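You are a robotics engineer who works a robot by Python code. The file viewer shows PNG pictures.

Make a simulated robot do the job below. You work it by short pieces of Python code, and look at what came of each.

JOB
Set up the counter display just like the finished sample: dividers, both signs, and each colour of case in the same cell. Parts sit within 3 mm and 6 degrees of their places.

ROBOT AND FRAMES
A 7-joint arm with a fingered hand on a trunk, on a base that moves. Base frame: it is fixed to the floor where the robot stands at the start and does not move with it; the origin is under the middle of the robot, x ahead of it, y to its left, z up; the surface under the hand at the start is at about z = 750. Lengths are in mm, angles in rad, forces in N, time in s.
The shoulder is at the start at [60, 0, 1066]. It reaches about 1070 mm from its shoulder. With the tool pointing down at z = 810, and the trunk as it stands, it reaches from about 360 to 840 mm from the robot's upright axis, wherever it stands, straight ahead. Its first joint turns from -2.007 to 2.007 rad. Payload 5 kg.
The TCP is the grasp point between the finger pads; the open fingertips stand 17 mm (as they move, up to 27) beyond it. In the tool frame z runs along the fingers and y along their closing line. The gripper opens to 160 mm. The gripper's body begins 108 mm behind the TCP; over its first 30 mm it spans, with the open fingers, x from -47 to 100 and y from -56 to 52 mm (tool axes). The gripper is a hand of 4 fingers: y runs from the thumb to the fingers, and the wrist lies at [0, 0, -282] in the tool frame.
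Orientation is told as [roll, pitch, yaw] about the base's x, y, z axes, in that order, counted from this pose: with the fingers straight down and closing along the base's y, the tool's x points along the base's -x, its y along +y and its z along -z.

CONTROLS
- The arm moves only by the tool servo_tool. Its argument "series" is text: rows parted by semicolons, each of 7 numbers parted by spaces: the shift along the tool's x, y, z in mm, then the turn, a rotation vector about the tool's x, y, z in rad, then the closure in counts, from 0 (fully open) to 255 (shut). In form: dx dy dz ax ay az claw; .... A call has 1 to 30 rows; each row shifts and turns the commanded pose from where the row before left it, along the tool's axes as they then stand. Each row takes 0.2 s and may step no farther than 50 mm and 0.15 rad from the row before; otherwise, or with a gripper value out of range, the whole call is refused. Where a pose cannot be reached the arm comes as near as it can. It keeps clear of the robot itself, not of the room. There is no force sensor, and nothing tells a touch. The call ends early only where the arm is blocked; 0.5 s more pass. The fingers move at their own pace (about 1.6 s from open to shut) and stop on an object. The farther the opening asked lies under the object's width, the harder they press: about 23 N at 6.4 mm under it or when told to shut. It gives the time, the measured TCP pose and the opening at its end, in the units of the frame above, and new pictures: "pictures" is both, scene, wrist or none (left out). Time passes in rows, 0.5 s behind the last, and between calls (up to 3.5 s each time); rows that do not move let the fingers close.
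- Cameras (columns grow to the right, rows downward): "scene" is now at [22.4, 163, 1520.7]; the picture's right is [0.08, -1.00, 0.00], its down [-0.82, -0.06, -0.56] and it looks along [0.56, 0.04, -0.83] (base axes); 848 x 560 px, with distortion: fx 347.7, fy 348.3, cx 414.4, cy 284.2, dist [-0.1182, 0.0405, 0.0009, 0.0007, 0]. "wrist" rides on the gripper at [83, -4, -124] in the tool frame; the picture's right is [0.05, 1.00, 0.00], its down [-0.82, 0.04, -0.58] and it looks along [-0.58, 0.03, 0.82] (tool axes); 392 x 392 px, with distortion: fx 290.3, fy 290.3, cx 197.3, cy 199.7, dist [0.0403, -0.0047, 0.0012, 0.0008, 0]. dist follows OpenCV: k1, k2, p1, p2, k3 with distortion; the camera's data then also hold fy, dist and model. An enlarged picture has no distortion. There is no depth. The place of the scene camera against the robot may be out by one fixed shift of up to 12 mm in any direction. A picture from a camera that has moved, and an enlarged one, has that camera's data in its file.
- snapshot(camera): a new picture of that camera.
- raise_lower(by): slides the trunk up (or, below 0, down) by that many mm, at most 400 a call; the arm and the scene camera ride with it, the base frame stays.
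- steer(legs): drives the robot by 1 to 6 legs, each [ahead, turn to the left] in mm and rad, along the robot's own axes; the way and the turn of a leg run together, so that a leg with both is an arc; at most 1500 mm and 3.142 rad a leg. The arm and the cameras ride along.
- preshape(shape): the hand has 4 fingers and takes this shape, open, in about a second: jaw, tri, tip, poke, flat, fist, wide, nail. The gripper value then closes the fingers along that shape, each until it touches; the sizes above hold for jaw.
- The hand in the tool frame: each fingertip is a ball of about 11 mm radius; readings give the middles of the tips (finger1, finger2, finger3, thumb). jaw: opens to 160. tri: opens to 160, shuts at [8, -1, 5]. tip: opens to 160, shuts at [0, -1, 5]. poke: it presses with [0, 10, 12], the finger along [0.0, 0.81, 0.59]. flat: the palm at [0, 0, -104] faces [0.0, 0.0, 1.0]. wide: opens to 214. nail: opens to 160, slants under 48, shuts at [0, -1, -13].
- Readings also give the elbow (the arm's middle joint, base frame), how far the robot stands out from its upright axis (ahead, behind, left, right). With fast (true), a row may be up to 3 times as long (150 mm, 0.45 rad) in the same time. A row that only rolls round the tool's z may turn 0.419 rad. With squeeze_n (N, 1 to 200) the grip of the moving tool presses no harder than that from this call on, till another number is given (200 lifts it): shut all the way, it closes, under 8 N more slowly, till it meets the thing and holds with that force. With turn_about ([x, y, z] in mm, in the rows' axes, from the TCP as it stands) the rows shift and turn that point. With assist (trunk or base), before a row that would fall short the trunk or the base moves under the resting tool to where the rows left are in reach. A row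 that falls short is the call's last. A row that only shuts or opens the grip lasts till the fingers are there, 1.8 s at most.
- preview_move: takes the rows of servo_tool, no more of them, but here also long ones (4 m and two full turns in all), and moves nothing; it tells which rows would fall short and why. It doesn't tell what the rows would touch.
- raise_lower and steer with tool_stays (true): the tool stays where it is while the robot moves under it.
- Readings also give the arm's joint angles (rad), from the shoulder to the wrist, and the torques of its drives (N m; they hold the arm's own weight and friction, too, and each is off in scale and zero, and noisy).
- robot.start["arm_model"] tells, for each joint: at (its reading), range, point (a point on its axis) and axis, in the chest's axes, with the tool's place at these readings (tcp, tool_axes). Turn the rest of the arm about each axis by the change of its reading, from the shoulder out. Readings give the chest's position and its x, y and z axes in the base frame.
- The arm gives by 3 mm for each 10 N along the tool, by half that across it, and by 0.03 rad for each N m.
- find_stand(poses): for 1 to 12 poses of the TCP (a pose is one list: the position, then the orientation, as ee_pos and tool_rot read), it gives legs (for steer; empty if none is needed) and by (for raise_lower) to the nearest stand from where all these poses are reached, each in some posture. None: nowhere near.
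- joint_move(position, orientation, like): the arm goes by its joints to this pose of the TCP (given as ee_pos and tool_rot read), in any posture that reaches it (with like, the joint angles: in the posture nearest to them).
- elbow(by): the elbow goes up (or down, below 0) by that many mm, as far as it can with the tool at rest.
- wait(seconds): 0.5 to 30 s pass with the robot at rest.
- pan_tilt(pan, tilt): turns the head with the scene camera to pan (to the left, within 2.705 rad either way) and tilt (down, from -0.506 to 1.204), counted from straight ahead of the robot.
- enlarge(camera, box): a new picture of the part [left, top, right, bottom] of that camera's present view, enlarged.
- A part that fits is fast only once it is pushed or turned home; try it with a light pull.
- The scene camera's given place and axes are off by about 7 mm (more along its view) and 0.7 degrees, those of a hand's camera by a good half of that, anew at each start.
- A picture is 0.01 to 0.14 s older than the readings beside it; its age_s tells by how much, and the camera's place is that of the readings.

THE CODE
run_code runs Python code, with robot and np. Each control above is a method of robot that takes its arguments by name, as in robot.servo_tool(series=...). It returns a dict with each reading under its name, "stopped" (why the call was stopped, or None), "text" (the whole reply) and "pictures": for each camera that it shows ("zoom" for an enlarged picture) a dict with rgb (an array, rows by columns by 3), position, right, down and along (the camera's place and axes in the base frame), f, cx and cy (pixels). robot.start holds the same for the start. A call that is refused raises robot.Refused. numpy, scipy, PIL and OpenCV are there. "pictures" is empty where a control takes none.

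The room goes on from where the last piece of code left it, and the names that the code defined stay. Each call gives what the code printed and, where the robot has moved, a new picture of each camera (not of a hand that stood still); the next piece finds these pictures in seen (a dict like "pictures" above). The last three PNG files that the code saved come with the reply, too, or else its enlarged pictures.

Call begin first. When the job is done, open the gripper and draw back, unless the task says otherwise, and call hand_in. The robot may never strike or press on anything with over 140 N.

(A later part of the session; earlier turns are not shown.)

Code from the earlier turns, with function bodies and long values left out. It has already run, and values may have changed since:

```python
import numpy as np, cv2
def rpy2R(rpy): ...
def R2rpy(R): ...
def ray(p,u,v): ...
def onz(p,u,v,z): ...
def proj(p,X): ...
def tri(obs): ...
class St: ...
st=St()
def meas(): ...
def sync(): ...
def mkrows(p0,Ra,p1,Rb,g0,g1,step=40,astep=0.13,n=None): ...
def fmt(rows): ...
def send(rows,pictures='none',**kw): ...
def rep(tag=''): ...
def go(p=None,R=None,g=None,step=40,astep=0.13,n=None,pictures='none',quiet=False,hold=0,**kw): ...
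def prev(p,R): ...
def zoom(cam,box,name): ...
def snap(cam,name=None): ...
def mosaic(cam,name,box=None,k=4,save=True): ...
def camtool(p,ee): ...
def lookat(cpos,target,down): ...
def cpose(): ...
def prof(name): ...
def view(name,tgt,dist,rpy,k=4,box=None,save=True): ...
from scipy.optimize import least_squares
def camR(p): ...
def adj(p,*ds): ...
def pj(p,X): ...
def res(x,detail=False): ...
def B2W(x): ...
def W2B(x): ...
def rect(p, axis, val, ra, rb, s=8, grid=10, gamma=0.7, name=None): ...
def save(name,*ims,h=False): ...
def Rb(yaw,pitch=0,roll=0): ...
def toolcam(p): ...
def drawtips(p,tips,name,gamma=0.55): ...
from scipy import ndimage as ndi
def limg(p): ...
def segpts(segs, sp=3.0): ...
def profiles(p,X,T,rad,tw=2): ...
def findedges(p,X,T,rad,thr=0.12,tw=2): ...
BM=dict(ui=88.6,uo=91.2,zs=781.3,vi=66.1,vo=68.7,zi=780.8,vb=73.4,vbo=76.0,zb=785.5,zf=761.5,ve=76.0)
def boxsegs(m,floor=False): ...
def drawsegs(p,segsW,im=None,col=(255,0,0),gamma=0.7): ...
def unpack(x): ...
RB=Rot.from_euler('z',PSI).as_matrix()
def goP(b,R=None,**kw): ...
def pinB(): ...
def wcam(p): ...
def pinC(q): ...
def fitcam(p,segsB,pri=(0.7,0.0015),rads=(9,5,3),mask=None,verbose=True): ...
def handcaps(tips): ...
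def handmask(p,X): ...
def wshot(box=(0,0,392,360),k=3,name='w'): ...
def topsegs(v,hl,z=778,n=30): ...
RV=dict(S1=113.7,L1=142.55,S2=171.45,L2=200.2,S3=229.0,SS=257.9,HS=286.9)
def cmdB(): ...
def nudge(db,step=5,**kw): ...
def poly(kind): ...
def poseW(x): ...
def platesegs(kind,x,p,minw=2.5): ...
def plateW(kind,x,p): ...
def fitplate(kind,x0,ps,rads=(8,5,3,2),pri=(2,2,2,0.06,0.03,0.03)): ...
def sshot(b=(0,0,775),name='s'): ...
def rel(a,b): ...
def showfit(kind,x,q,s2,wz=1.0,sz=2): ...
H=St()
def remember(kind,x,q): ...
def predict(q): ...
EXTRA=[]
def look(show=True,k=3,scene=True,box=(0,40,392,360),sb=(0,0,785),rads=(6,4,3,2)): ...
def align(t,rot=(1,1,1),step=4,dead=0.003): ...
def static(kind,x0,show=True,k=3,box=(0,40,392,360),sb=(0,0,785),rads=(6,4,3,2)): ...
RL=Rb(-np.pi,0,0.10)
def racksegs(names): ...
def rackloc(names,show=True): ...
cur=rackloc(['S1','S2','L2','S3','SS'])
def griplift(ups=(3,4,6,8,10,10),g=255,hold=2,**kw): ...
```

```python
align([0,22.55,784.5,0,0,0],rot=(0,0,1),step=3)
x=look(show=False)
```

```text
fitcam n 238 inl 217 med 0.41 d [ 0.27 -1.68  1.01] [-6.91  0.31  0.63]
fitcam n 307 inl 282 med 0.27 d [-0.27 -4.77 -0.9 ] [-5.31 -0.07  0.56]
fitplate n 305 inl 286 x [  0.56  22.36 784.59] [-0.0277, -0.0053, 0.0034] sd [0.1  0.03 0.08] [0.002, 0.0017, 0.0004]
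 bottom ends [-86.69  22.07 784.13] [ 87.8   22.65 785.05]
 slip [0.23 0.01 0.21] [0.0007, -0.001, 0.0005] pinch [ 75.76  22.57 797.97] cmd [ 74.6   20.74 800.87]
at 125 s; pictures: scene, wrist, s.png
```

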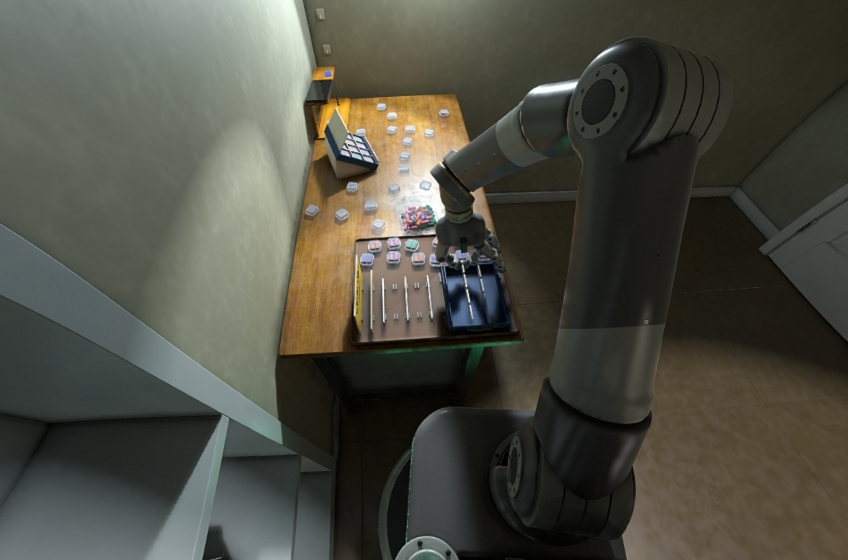

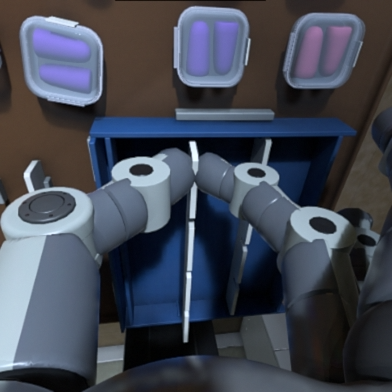

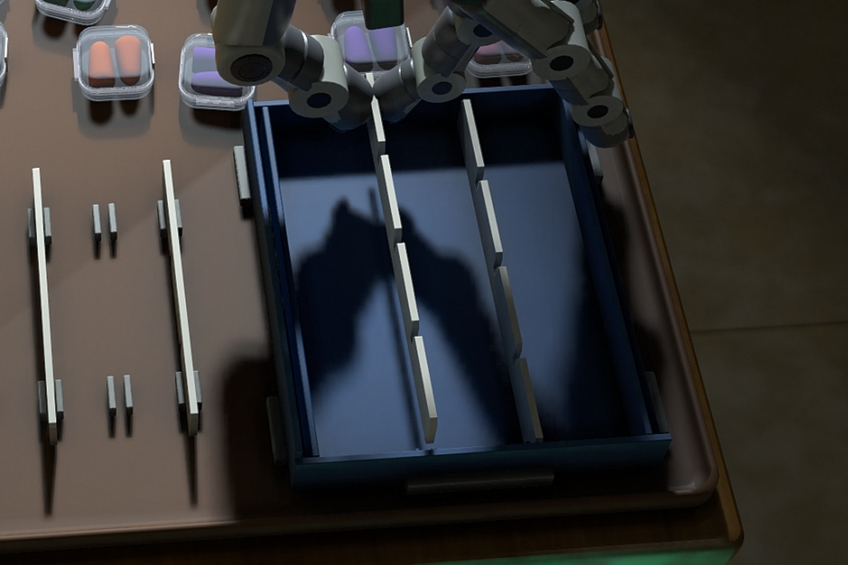

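```python
align([0.1,22.5,778.8,0,0,0.001],rot=(0,0,1),step=2)
x=look(show=False)
def endsok(x,tv,tol,hl=87): return abs(x[1]-tv)+abs(x[5])*hl<tol
if endsok(x,22.55,0.8) and x[2]<781:
    align([x[0]*0.5,(x[1]+22.55)/2,773,0,0,0],rot=(0,0,0),step=2);x=look(show=False)
```

```text
fitcam n 235 inl 211 med 0.39 d [ 0.55 -1.53  0.58] [-7.54  3.24 -0.55]
fitcam n 305 inl 283 med 0.29 d [-0.27 -4.19 -0.99] [-4.56 -0.06  0.37]
fitplate n 297 inl 279 x [ -0.98  24.01 780.99] [-0.03, 0.0096, -0.0076] sd [0.09 0.03 0.08] [0.0021, 0.002, 0.0004]
 bottom ends [-88.23  24.66 781.82] [ 86.26  23.35 780.15]
 slip [-0.17  0.2   1.25] [-0.0014, 0.0145, -0.0026] pinch [ 74.4   23.4  793.08] cmd [ 74.14  20.71 795.07]
at 126 s; pictures: scene, wrist, s.png
```

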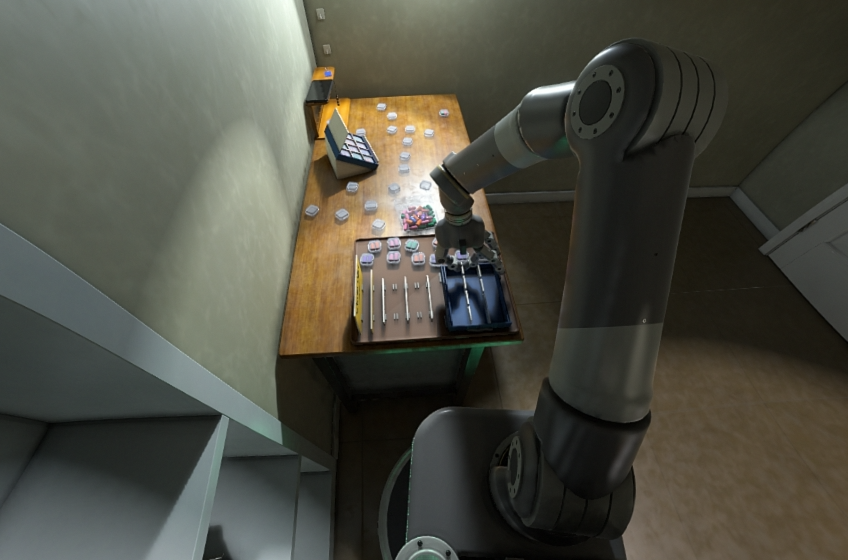

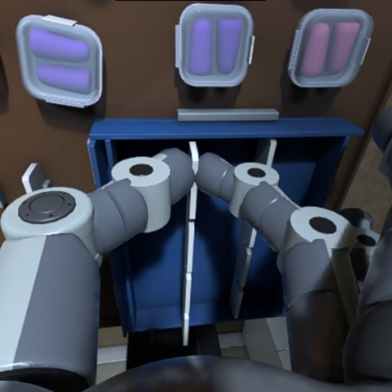

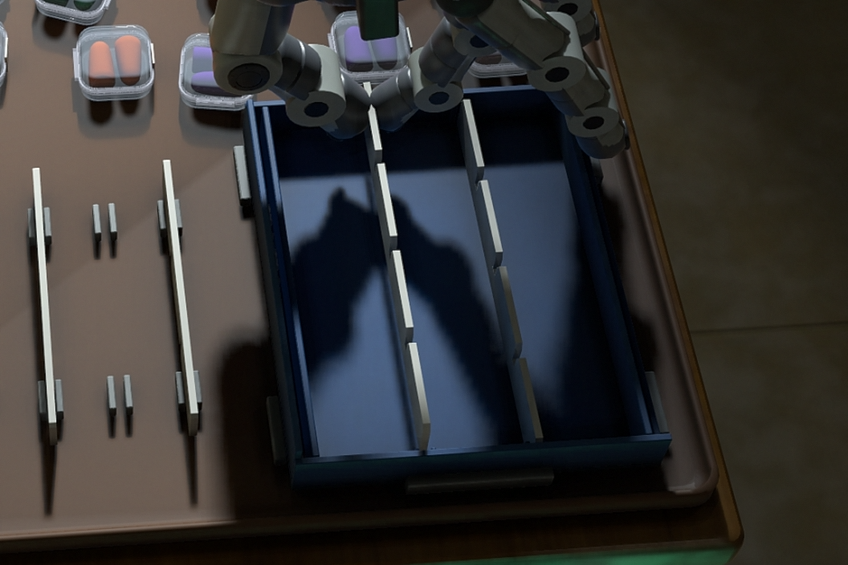

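```python
align([-0.1,22.9,781,0,0,-0.003],rot=(0,0,1),step=1)
x=look(show=False)
```

```text
fitcam n 235 inl 197 med 0.43 d [-0.62 -1.46  0.49] [-6.57 -0.83  2.62]
fitcam n 308 inl 287 med 0.28 d [-0.1  -3.3  -0.75] [-3.53 -0.26  0.31]
fitplate n 305 inl 286 x [ -1.02  22.67 780.93] [-0.0298, 0.0127, -0.002] sd [0.1  0.04 0.1 ] [0.0021, 0.0014, 0.0004]
 bottom ends [-88.26  22.84 782.04] [ 86.22  22.49 779.82]
 slip [-0.04 -0.21  0.13] [-0.0004, 0.0028, 0.0027] pinch [ 74.41  22.48 792.86] cmd [ 75.04  19.94 795.09]
at 127 s; pictures: scene, wrist, s.png
```

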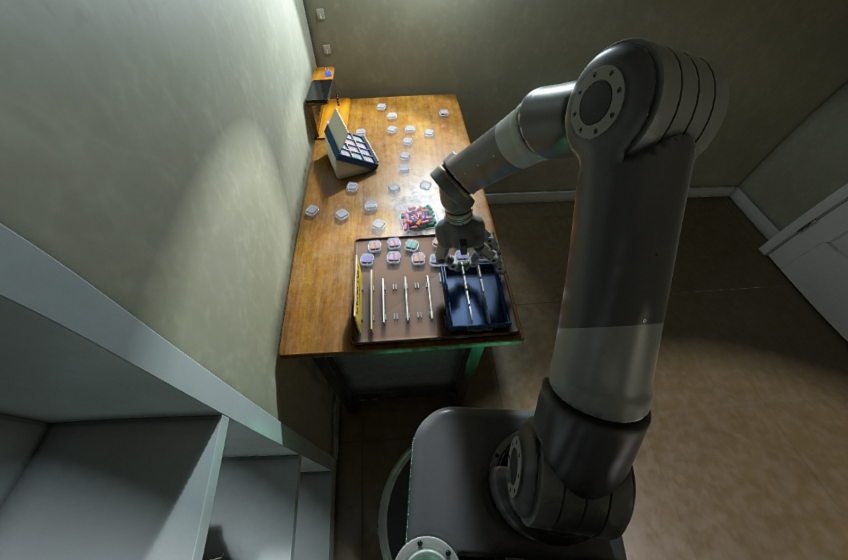

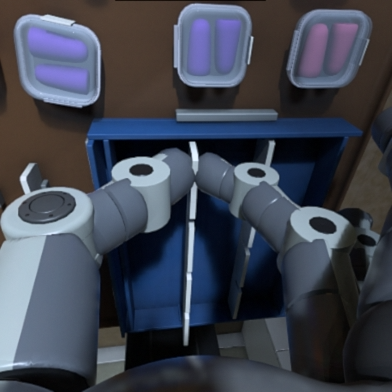

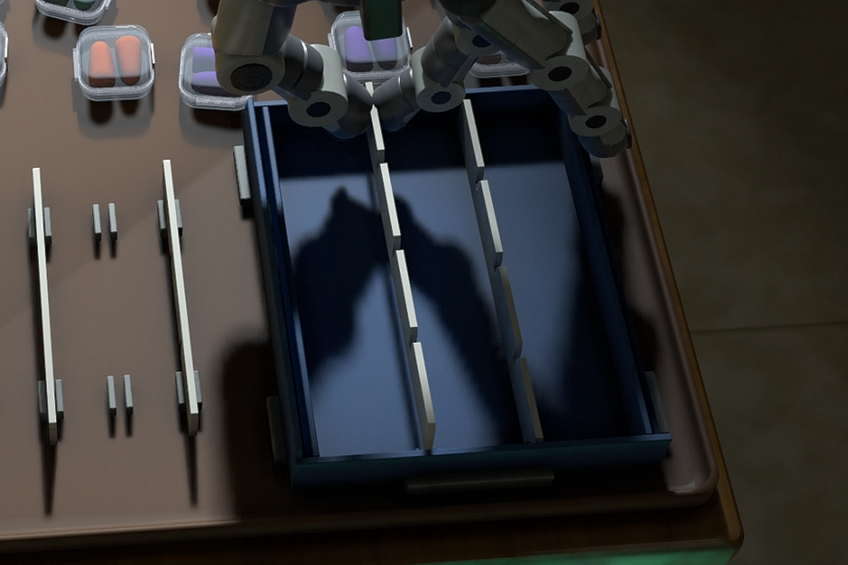

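```python
nudge([1.1,0,-0.5])
x=look(show=False)
```

```text
fitcam n 213 inl 179 med 0.51 d [0.22 0.15 0.29] [ 3.92 -0.29  1.94]
fitcam n 310 inl 288 med 0.28 d [-0.44 -5.08 -0.57] [-5.71  0.22  0.13]
fitplate n 305 inl 282 x [  0.76  22.37 779.16] [-0.0283, -0.0128, 0.0042] sd [0.07 0.04 0.07] [0.0023, 0.0012, 0.0004]
 bottom ends [-86.48  22.   778.04] [ 88.01  22.74 780.28]
 slip [ 0.3  -0.01 -1.22] [0.0024, -0.0152, 0.0004] pinch [ 75.76  22.64 793.09] cmd [ 76.14  19.94 794.59]
at 127 s; pictures: scene, wrist, s.png
```

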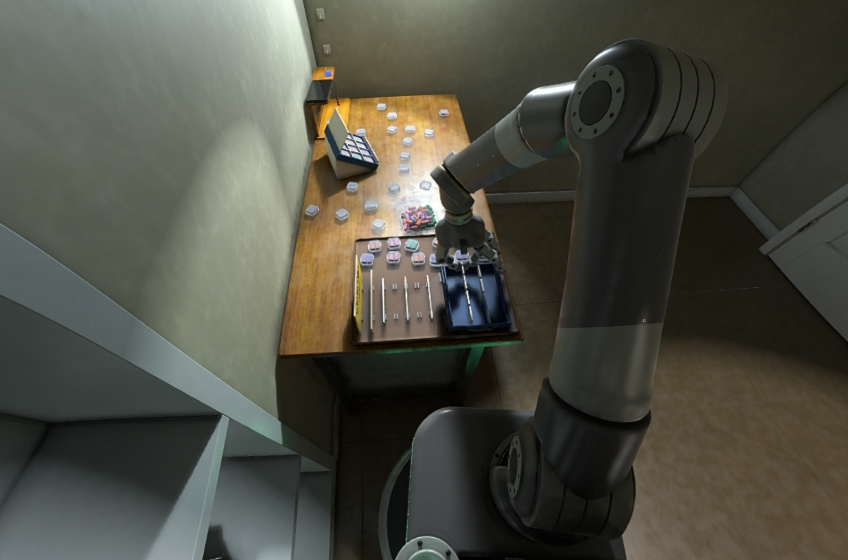

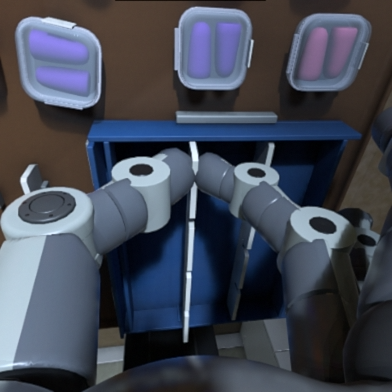

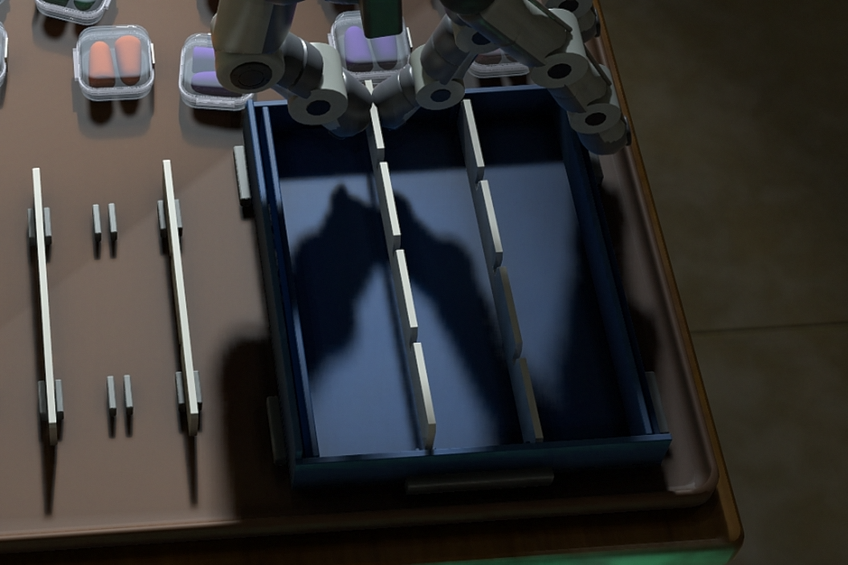

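```python
nudge([-0.3,0,-6],step=2)
x=look(show=False)
if x[2]<775 and abs(x[4])<0.02:
    align([x[0]*0.5,(x[1]+22.55)/2,768,0,0,0],rot=(0,0,0),step=2);x=look(show=True)
```

```text
fitcam n 233 inl 214 med 0.46 d [-0.22 -1.09  0.55] [-5.34  3.35  1.71]
fitcam n 311 inl 285 med 0.33 d [-0.14 -4.31 -0.95] [-4.67 -0.26  0.5 ]
fitplate n 299 inl 281 x [ -0.04  22.75 773.89] [-0.0302, -0.0067, 0.0051] sd [0.08 0.04 0.08] [0.0021, 0.0016, 0.0004]
 bottom ends [-87.28  22.31 773.31] [ 87.21  23.2  774.47]
 slip [ 0.14  0.02 -0.05] [-0.0023, -0.0029, -0.0004] pinch [ 74.95  23.09 787.19] cmd [ 75.84  19.94 788.59]
fitcam n 189 inl 139 med 0.48 d [ 0.26 -1.75  0.03] [-6.24  1.25 -0.45]
fitcam n 307 inl 289 med 0.32 d [-0.07 -5.5  -1.5 ] [-6.78 -0.31  0.38]
fitplate n 282 inl 240 x [  3.08  22.03 767.47] [-0.0343, -0.0019, 0.0024] sd [0.1  0.04 0.09] [0.0025, 0.0011, 0.0004]
 bottom ends [-84.17  21.82 767.3 ] [ 90.33  22.23 767.64]
 slip [-0.46  0.02 -0.23] [-0.0054, 0.0039, -0.0024] pinch [ 78.54  22.3  780.93] cmd [ 75.86  19.83 782.7 ]
at 129 s; pictures: scene, wrist, s.png, a.png
```

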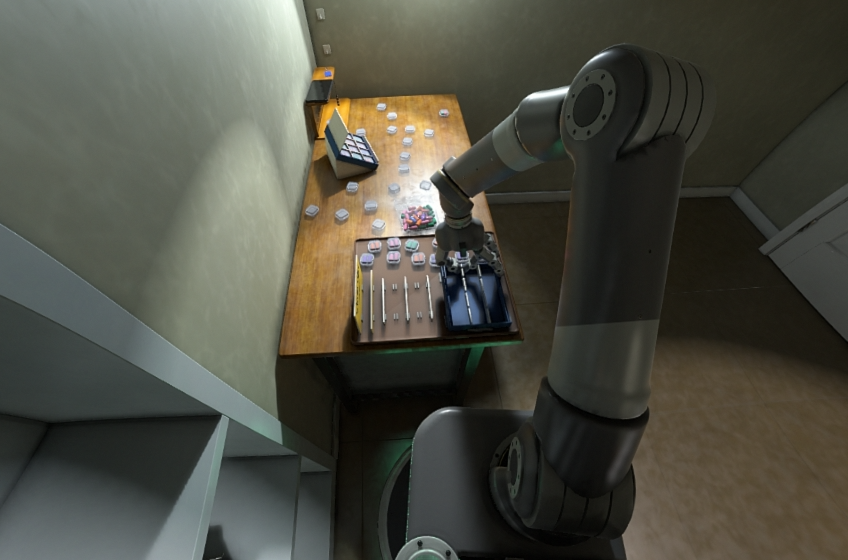

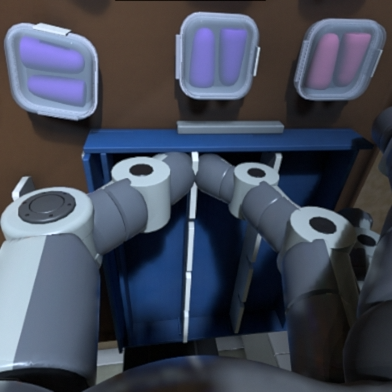

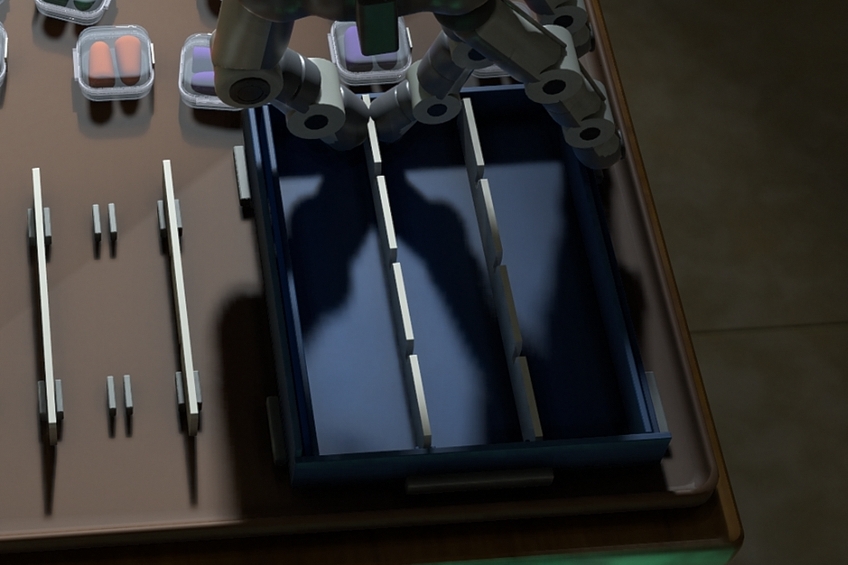

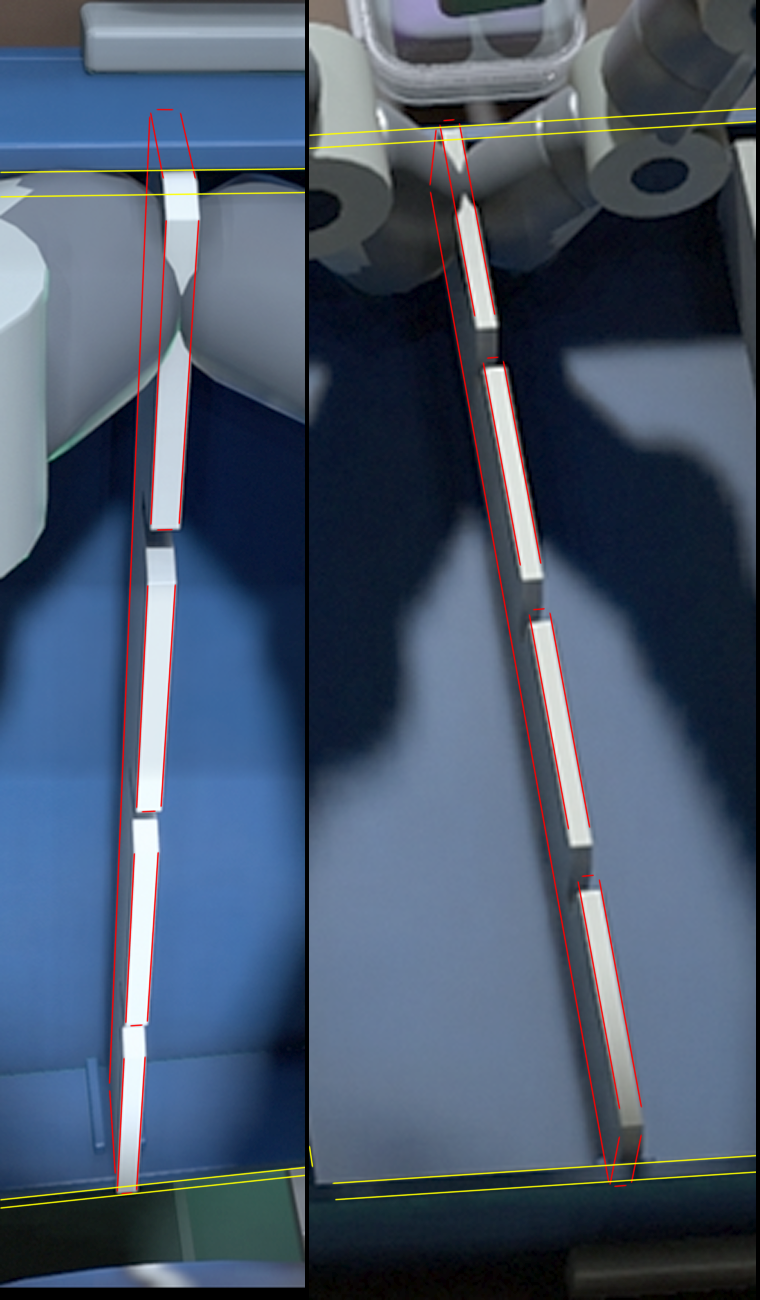

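```python
r=go(g=238,hold=3)
nudge([0,0,12],step=4);nudge([0,0,45],step=15)
def fitcam(p,segsB,pri=(0.8,0.003),rads=(5,3,2),mask=None,verbose=True,coarse=14):
    X,T,ids=segpts(segsB);X=B2W(X);T=T@RB.T;limg(p);d=np.zeros(6)
    if mask is not None:
        k=mask(p,X);X,T=X[k],T[k]
    if coarse:
        uv,n,s,G,ok,pr=profiles(p,X,T,coarse*1.5);G=np.minimum(G[ok],1.0);G=ndi.maximum_filter1d(G,5,axis=1)*0.5+G*0.5;n=n[ok]
        z=(X[ok]-p['position'])@p['along'];zm=np.median(z);best=(-1,0,0,0)
        rr=uv[ok]-[p['cx'],p['cy']]
        for dz in np.arange(-2,2.1,1.0):
          for dx in np.arange(-coarse,coarse+.1,1.0):
            for dy in np.arange(-coarse,coarse+.1,1.0):
                o=((n[:,0]*dx+n[:,1]*dy)*zm/z+(n*rr).sum(1)*dz/z);j=np.clip(((o-s[0])*2).round().astype(int),0,len(s)-1)
                sc=G[np.arange(len(j)),j].mean()*(1-0.08*(dx*dx+dy*dy)/coarse**2)
                if sc>best[0]: best=(sc,dx,dy,dz)
        d[:3]=[-best[1]*zm/p['f'],-best[2]*zm/p['f'],best[3]]
    for rad in rads:
        e=findedges(adj(p,d),X,T,rad)
        so=least_squares(lambda d:np.r_[(((pj(adj(p,d),X)-e[0])*e[1]).sum(1))[e[2]]/max(1,rad/3),d[:3]/pri[0],d[3:]/pri[1]],d,loss='cauchy',x_scale=[1,1,1,.003,.003,.003]);d=so.x
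    r=so.fun[:-6]
    if verbose: print('fitcam n',len(r),'/',len(X),'inl',(np.abs(r)<1).sum(),'med',np.median(np.abs(r)).round(2),'d',d[:3],d[3:]*1000)
    return adj(p,d)
def both(k=3,box=(0,40,392,360),sb=(0,0,785),segs=None):
    segs=boxsegs(BM)+EXTRA if segs is None else segs
    p=wshot(box,k);q=fitcam(p,segs,mask=handmask);s=sshot(sb);s2=fitcam(s,segs,pri=(1,0.0008),rads=(3,2,2),coarse=6);H.q2=q;H.s=s2;return q,s2
def look(show=True,rads=(6,4,3,2),**kw):
    q,s2=both(**kw);x0=predict(q);x=fitplate(H.kind,x0,[q,s2],rads=rads);print(' slip',(x-x0)[:3],(x-x0)[3:].round(4).tolist(),'pinch',pinC(q)[0],'cmd',cmdB())
    remember(H.kind,x,q)
    if show: showfit(H.kind,x,q,s2)
    return x
q,s2=both()
xL2=fitplate('L',[0,22.55,762.7,0,0,0],[q,s2]);xL1=fitplate('L',[0,-22.55,762.7,0,0,0],[q,s2])
save('a',drawsegs(q,plateW('L',xL2,q)+plateW('L',xL1,q)+[(B2W(t[0]),B2W(t[1])) for t in boxsegs(BM)]))
```

```text
t 130.9 pos [568.1  91.1 787. ] rpy [0.139, -0.001, -3.013] open 11.5 err [ 0.56  1.75 -0.31] aerr [1. 1. 1.]
fitcam n 243 / 243 inl 212 med 0.48 d [ 0.17 -0.4   0.84] [-2.78  2.25 -0.89]
fitcam n 336 / 336 inl 316 med 0.23 d [-0.12 -4.18 -2.67] [-5.38 -0.33  0.25]
fitplate n 291 inl 286 x [  0.57  22.58 762.91] [0.0069, 0.0006, 0.0015] sd [0.08 0.04 0.09] [0.0025, 0.0017, 0.0004]
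 bottom ends [-86.68  22.45 762.96] [ 87.82  22.71 762.85]
fitplate n 273 inl 268 x [ -0.61 -22.77 762.93] [0.0089, 0.0024, -0.0013] sd [0.07 0.06 0.09] [0.0031, 0.0016, 0.0006]
 bottom ends [-87.86 -22.65 763.14] [ 86.64 -22.88 762.72]
at 133 s; pictures: scene, wrist, s.png, a.png
```

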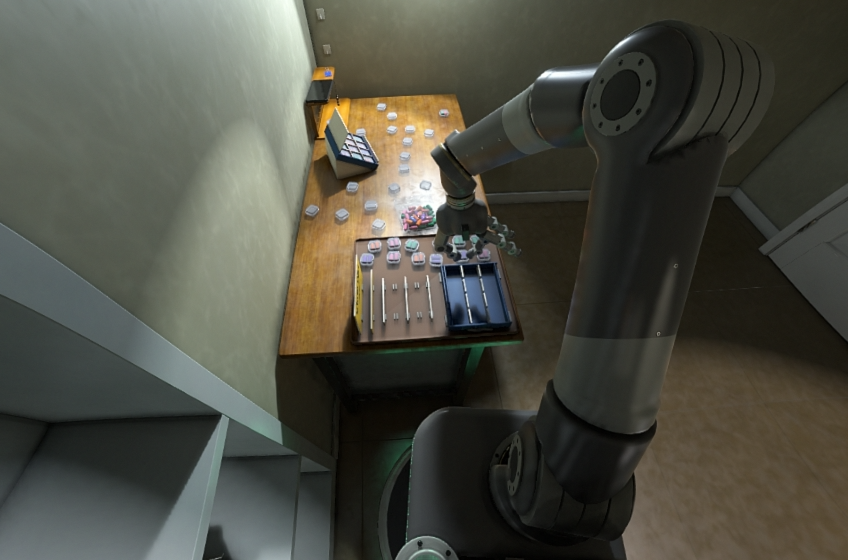

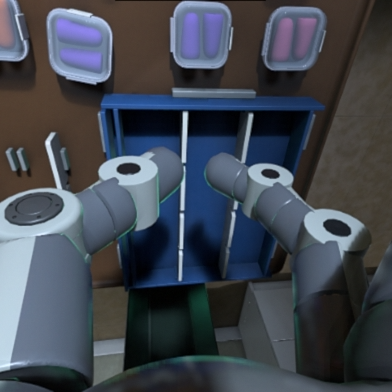

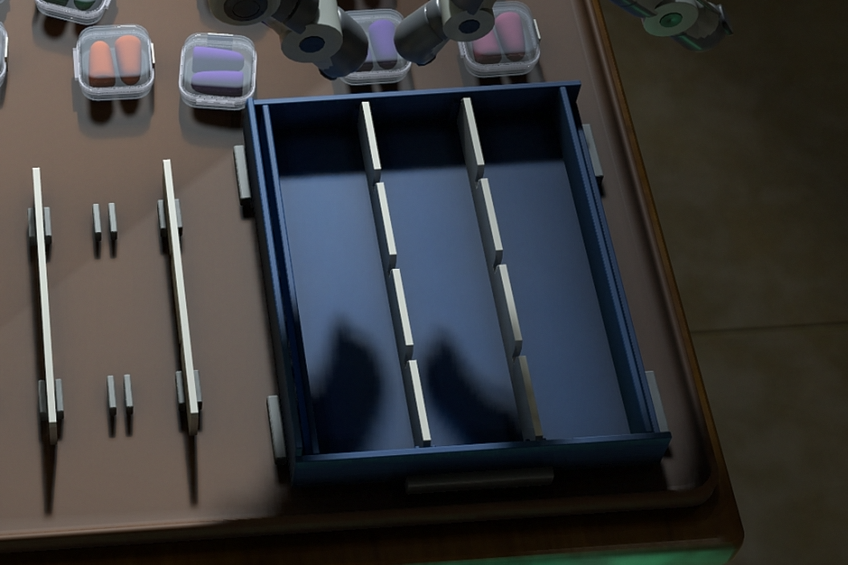

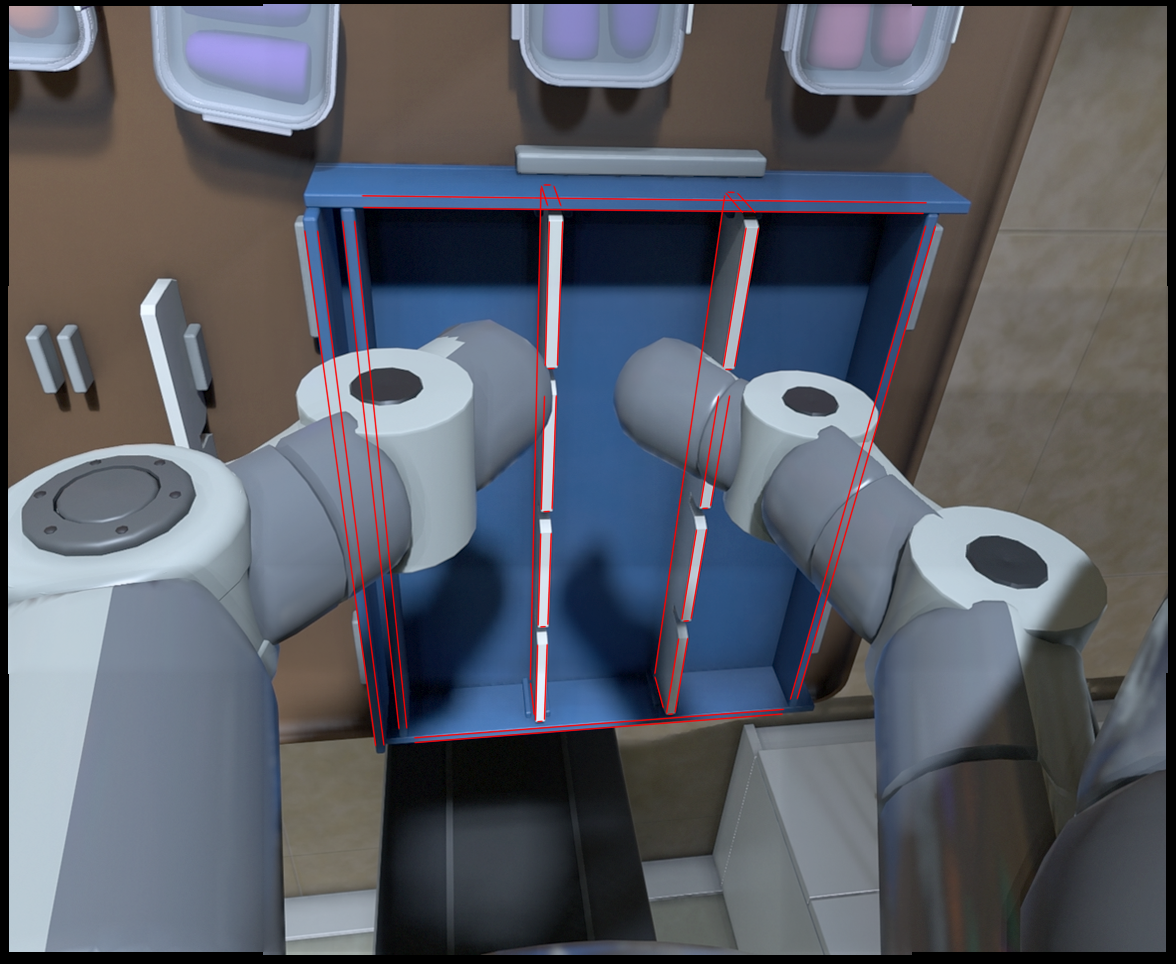

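```python
RS=Rb(-np.pi,0,0.2)
goP([0,113,835],RS,g=241)
goP([0,113,792],RS,step=10)
def rackloc(names,show=True,box=True):
    segs=(boxsegs(BM) if box else [])+racksegs(names);p=wshot((0,0,392,360));q=fitcam(p,segs,mask=handmask,rads=(6,4,3,2));print(pinC(q),'cmd',cmdB(),'ee',pinB())
    if show: save('a',drawsegs(q,[(B2W(s[0]),B2W(s[1])) for s in segs]))
    H.q2=q;return pinC(q)[0]
cur=rackloc(['S1','S2','S3'])
s=sshot((0,100,790))
```

```text
t 134.3 pos [479.7 176.3 837.3] rpy [0.196, 0.0, -3.014] open 8.9 err [-0.55  4.09 -2.24] aerr [ 4.  1. -2.]
 t 135.8 pos [481.1 175.6 795.9] rpy [0.196, 0.0, -3.014] open 8.9 err [ 0.85  3.39 -0.64] aerr [ 4.  1. -2.]
fitcam n 224 / 415 inl 199 med 0.38 d [-0.92 -0.46  1.66] [-3.77  2.46  0.98]
(array([ -0.42, 115.79, 791.08]), array([ 0.2 , -0.01,  3.14])) cmd [  0. 113. 792.] ee [  1.28 116.27 791.35]
at 136 s; pictures: scene, wrist, a.png, s.png
```

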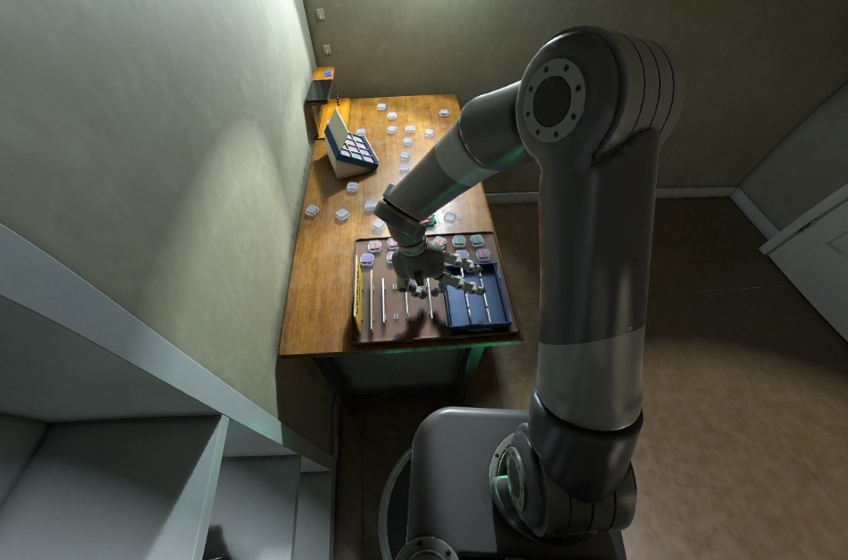

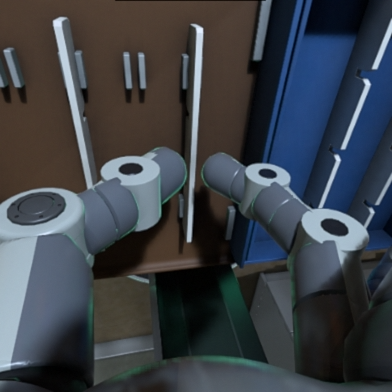

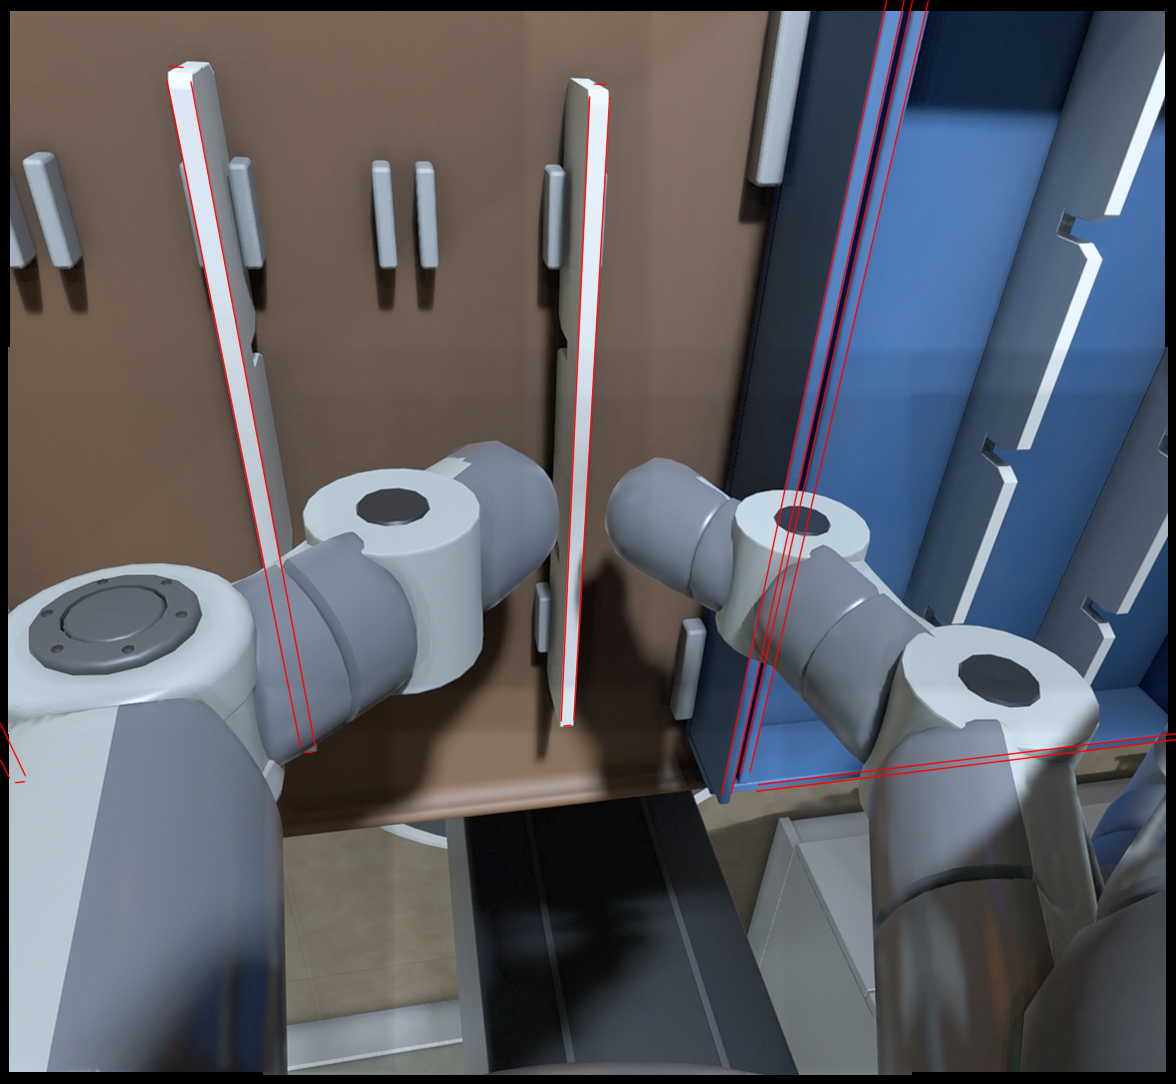

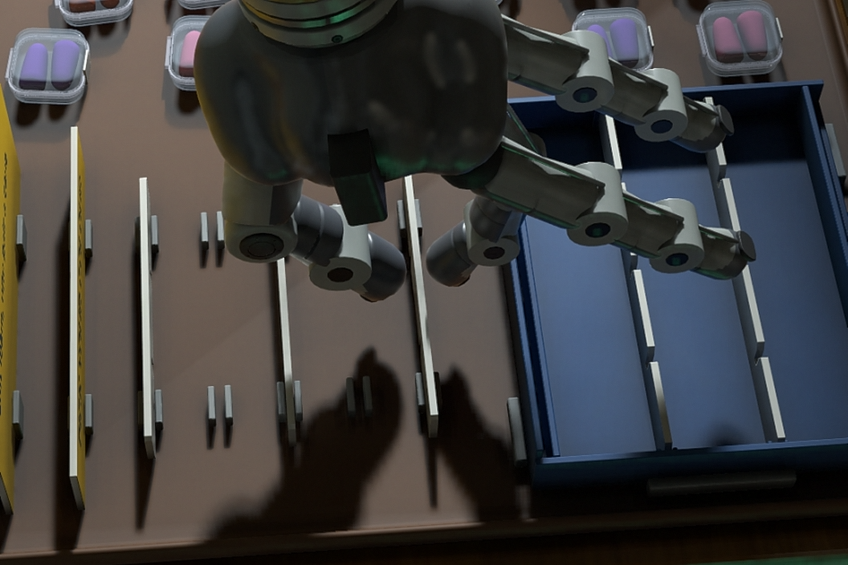

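```python
nudge(np.array([-0.6,114.1,783])-cur,step=4);nudge([0,0,-8.8],step=3)
cur=rackloc(['S1','S2','S3'],show=False)
s=sshot((0,100,790))
```

```text
fitcam n 217 / 402 inl 176 med 0.4 d [-0.09  0.12  0.89] [-0.39 -1.07 -1.82]
(array([ -1.16, 114.14, 774.53]), array([ 0.19, -0.  ,  3.14])) cmd [ -0.18 111.31 775.12] ee [  0.3  114.99 774.85]
at 138 s; pictures: scene, wrist, s.png
```

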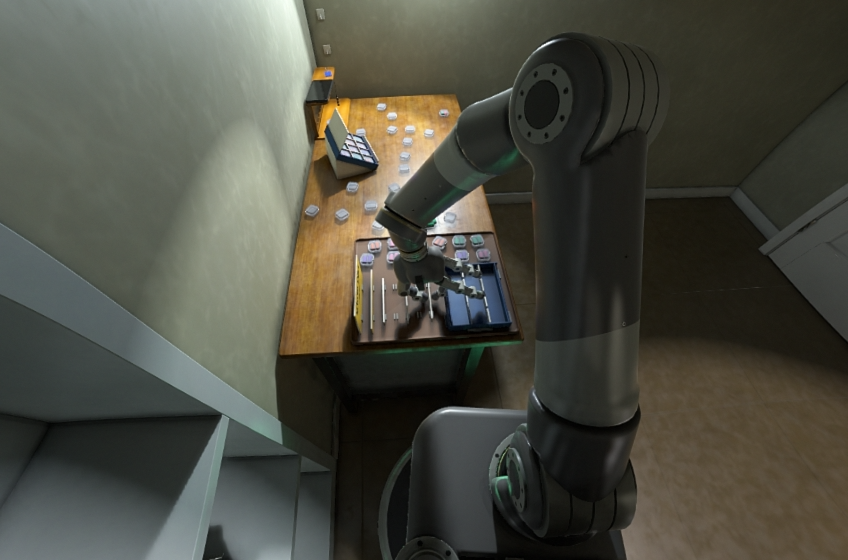

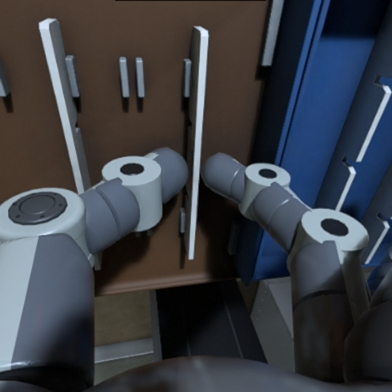

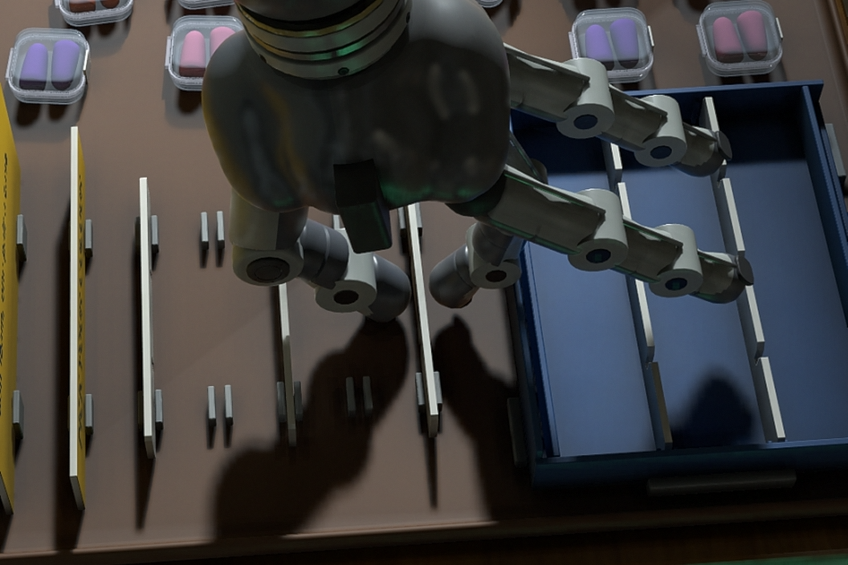

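```python
nudge([0.3,-0.2,-0.5])
griplift(ups=(3,4,6,8,10,10,10))
goP([0,0,825],Rb(-np.pi/2,0,0.14),step=20)
goP([0,0,806],step=8)
def first(kind,yaw,dz,dl=0,rads=(14,9,6,4,3,2),**kw):
    q,s2=both(**kw);pc=pinC(q)[0];print('pinch',pc,st.r['fingertips'])
    x=fitplate(kind,[pc[0]+dl*np.cos(yaw),pc[1]+dl*np.sin(yaw),pc[2]-dz,0,0,yaw],[q,s2],rads=rads);remember(kind,x,q);showfit(kind,x,q,s2);return x
FB=(0,0,392,360)
x=first('S',np.pi/2,15,box=FB)
save('b',drawsegs(H.q,[(B2W(t[0]),B2W(t[1])) for t in boxsegs(BM)]))
```

```text
t 140.8 pos [479.3 171.4 828.6] rpy [0.193, -0.001, -3.015] open 0.0 err [-1.32  1.05 -1.57] aerr [ 7.  2. -3.]
[[30.2, 96.5, 4.0], [-0.3, 7.2, 5.1], [-29.7, 108.0, -1.5], [-0.1, -11.0, 2.9]]
 t 143.9 pos [494.   60.8 827.6] rpy [0.141, 0.002, -1.441] open 0.0 err [-0.05  2.   -2.01] aerr [ 2. -1.  0.]
 t 144.9 pos [492.7  60.2 808.5] rpy [0.14, 0.002, -1.443] open 0.0 err [-1.35  1.4  -2.11] aerr [ 2.  0. -2.]
fitcam n 222 / 270 inl 191 med 0.42 d [-1.4   0.45 -1.37] [0.35 3.43 1.26]
fitcam n 274 / 336 inl 252 med 0.19 d [-0.45 -4.34 -2.33] [-5.61 -0.06  0.14]
pinch [ -2.59   1.91 804.47] [[30.2, 96.5, 4.0], [-0.3, 7.2, 5.1], [-29.7, 108.0, -1.5], [-0.1, -11.0, 2.9]]
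fitplate n 193 inl 167 x [ -3.22   1.85 790.17] [0.0265, -0.0106, 1.5672] sd [0.04 0.06 0.14] [0.0022, 0.003, 0.0006]
 bottom ends [ -3.45 -63.24 789.48] [ -2.98  66.95 790.86]
at 145 s; pictures: scene, wrist, s.png, a.png, b.png
```

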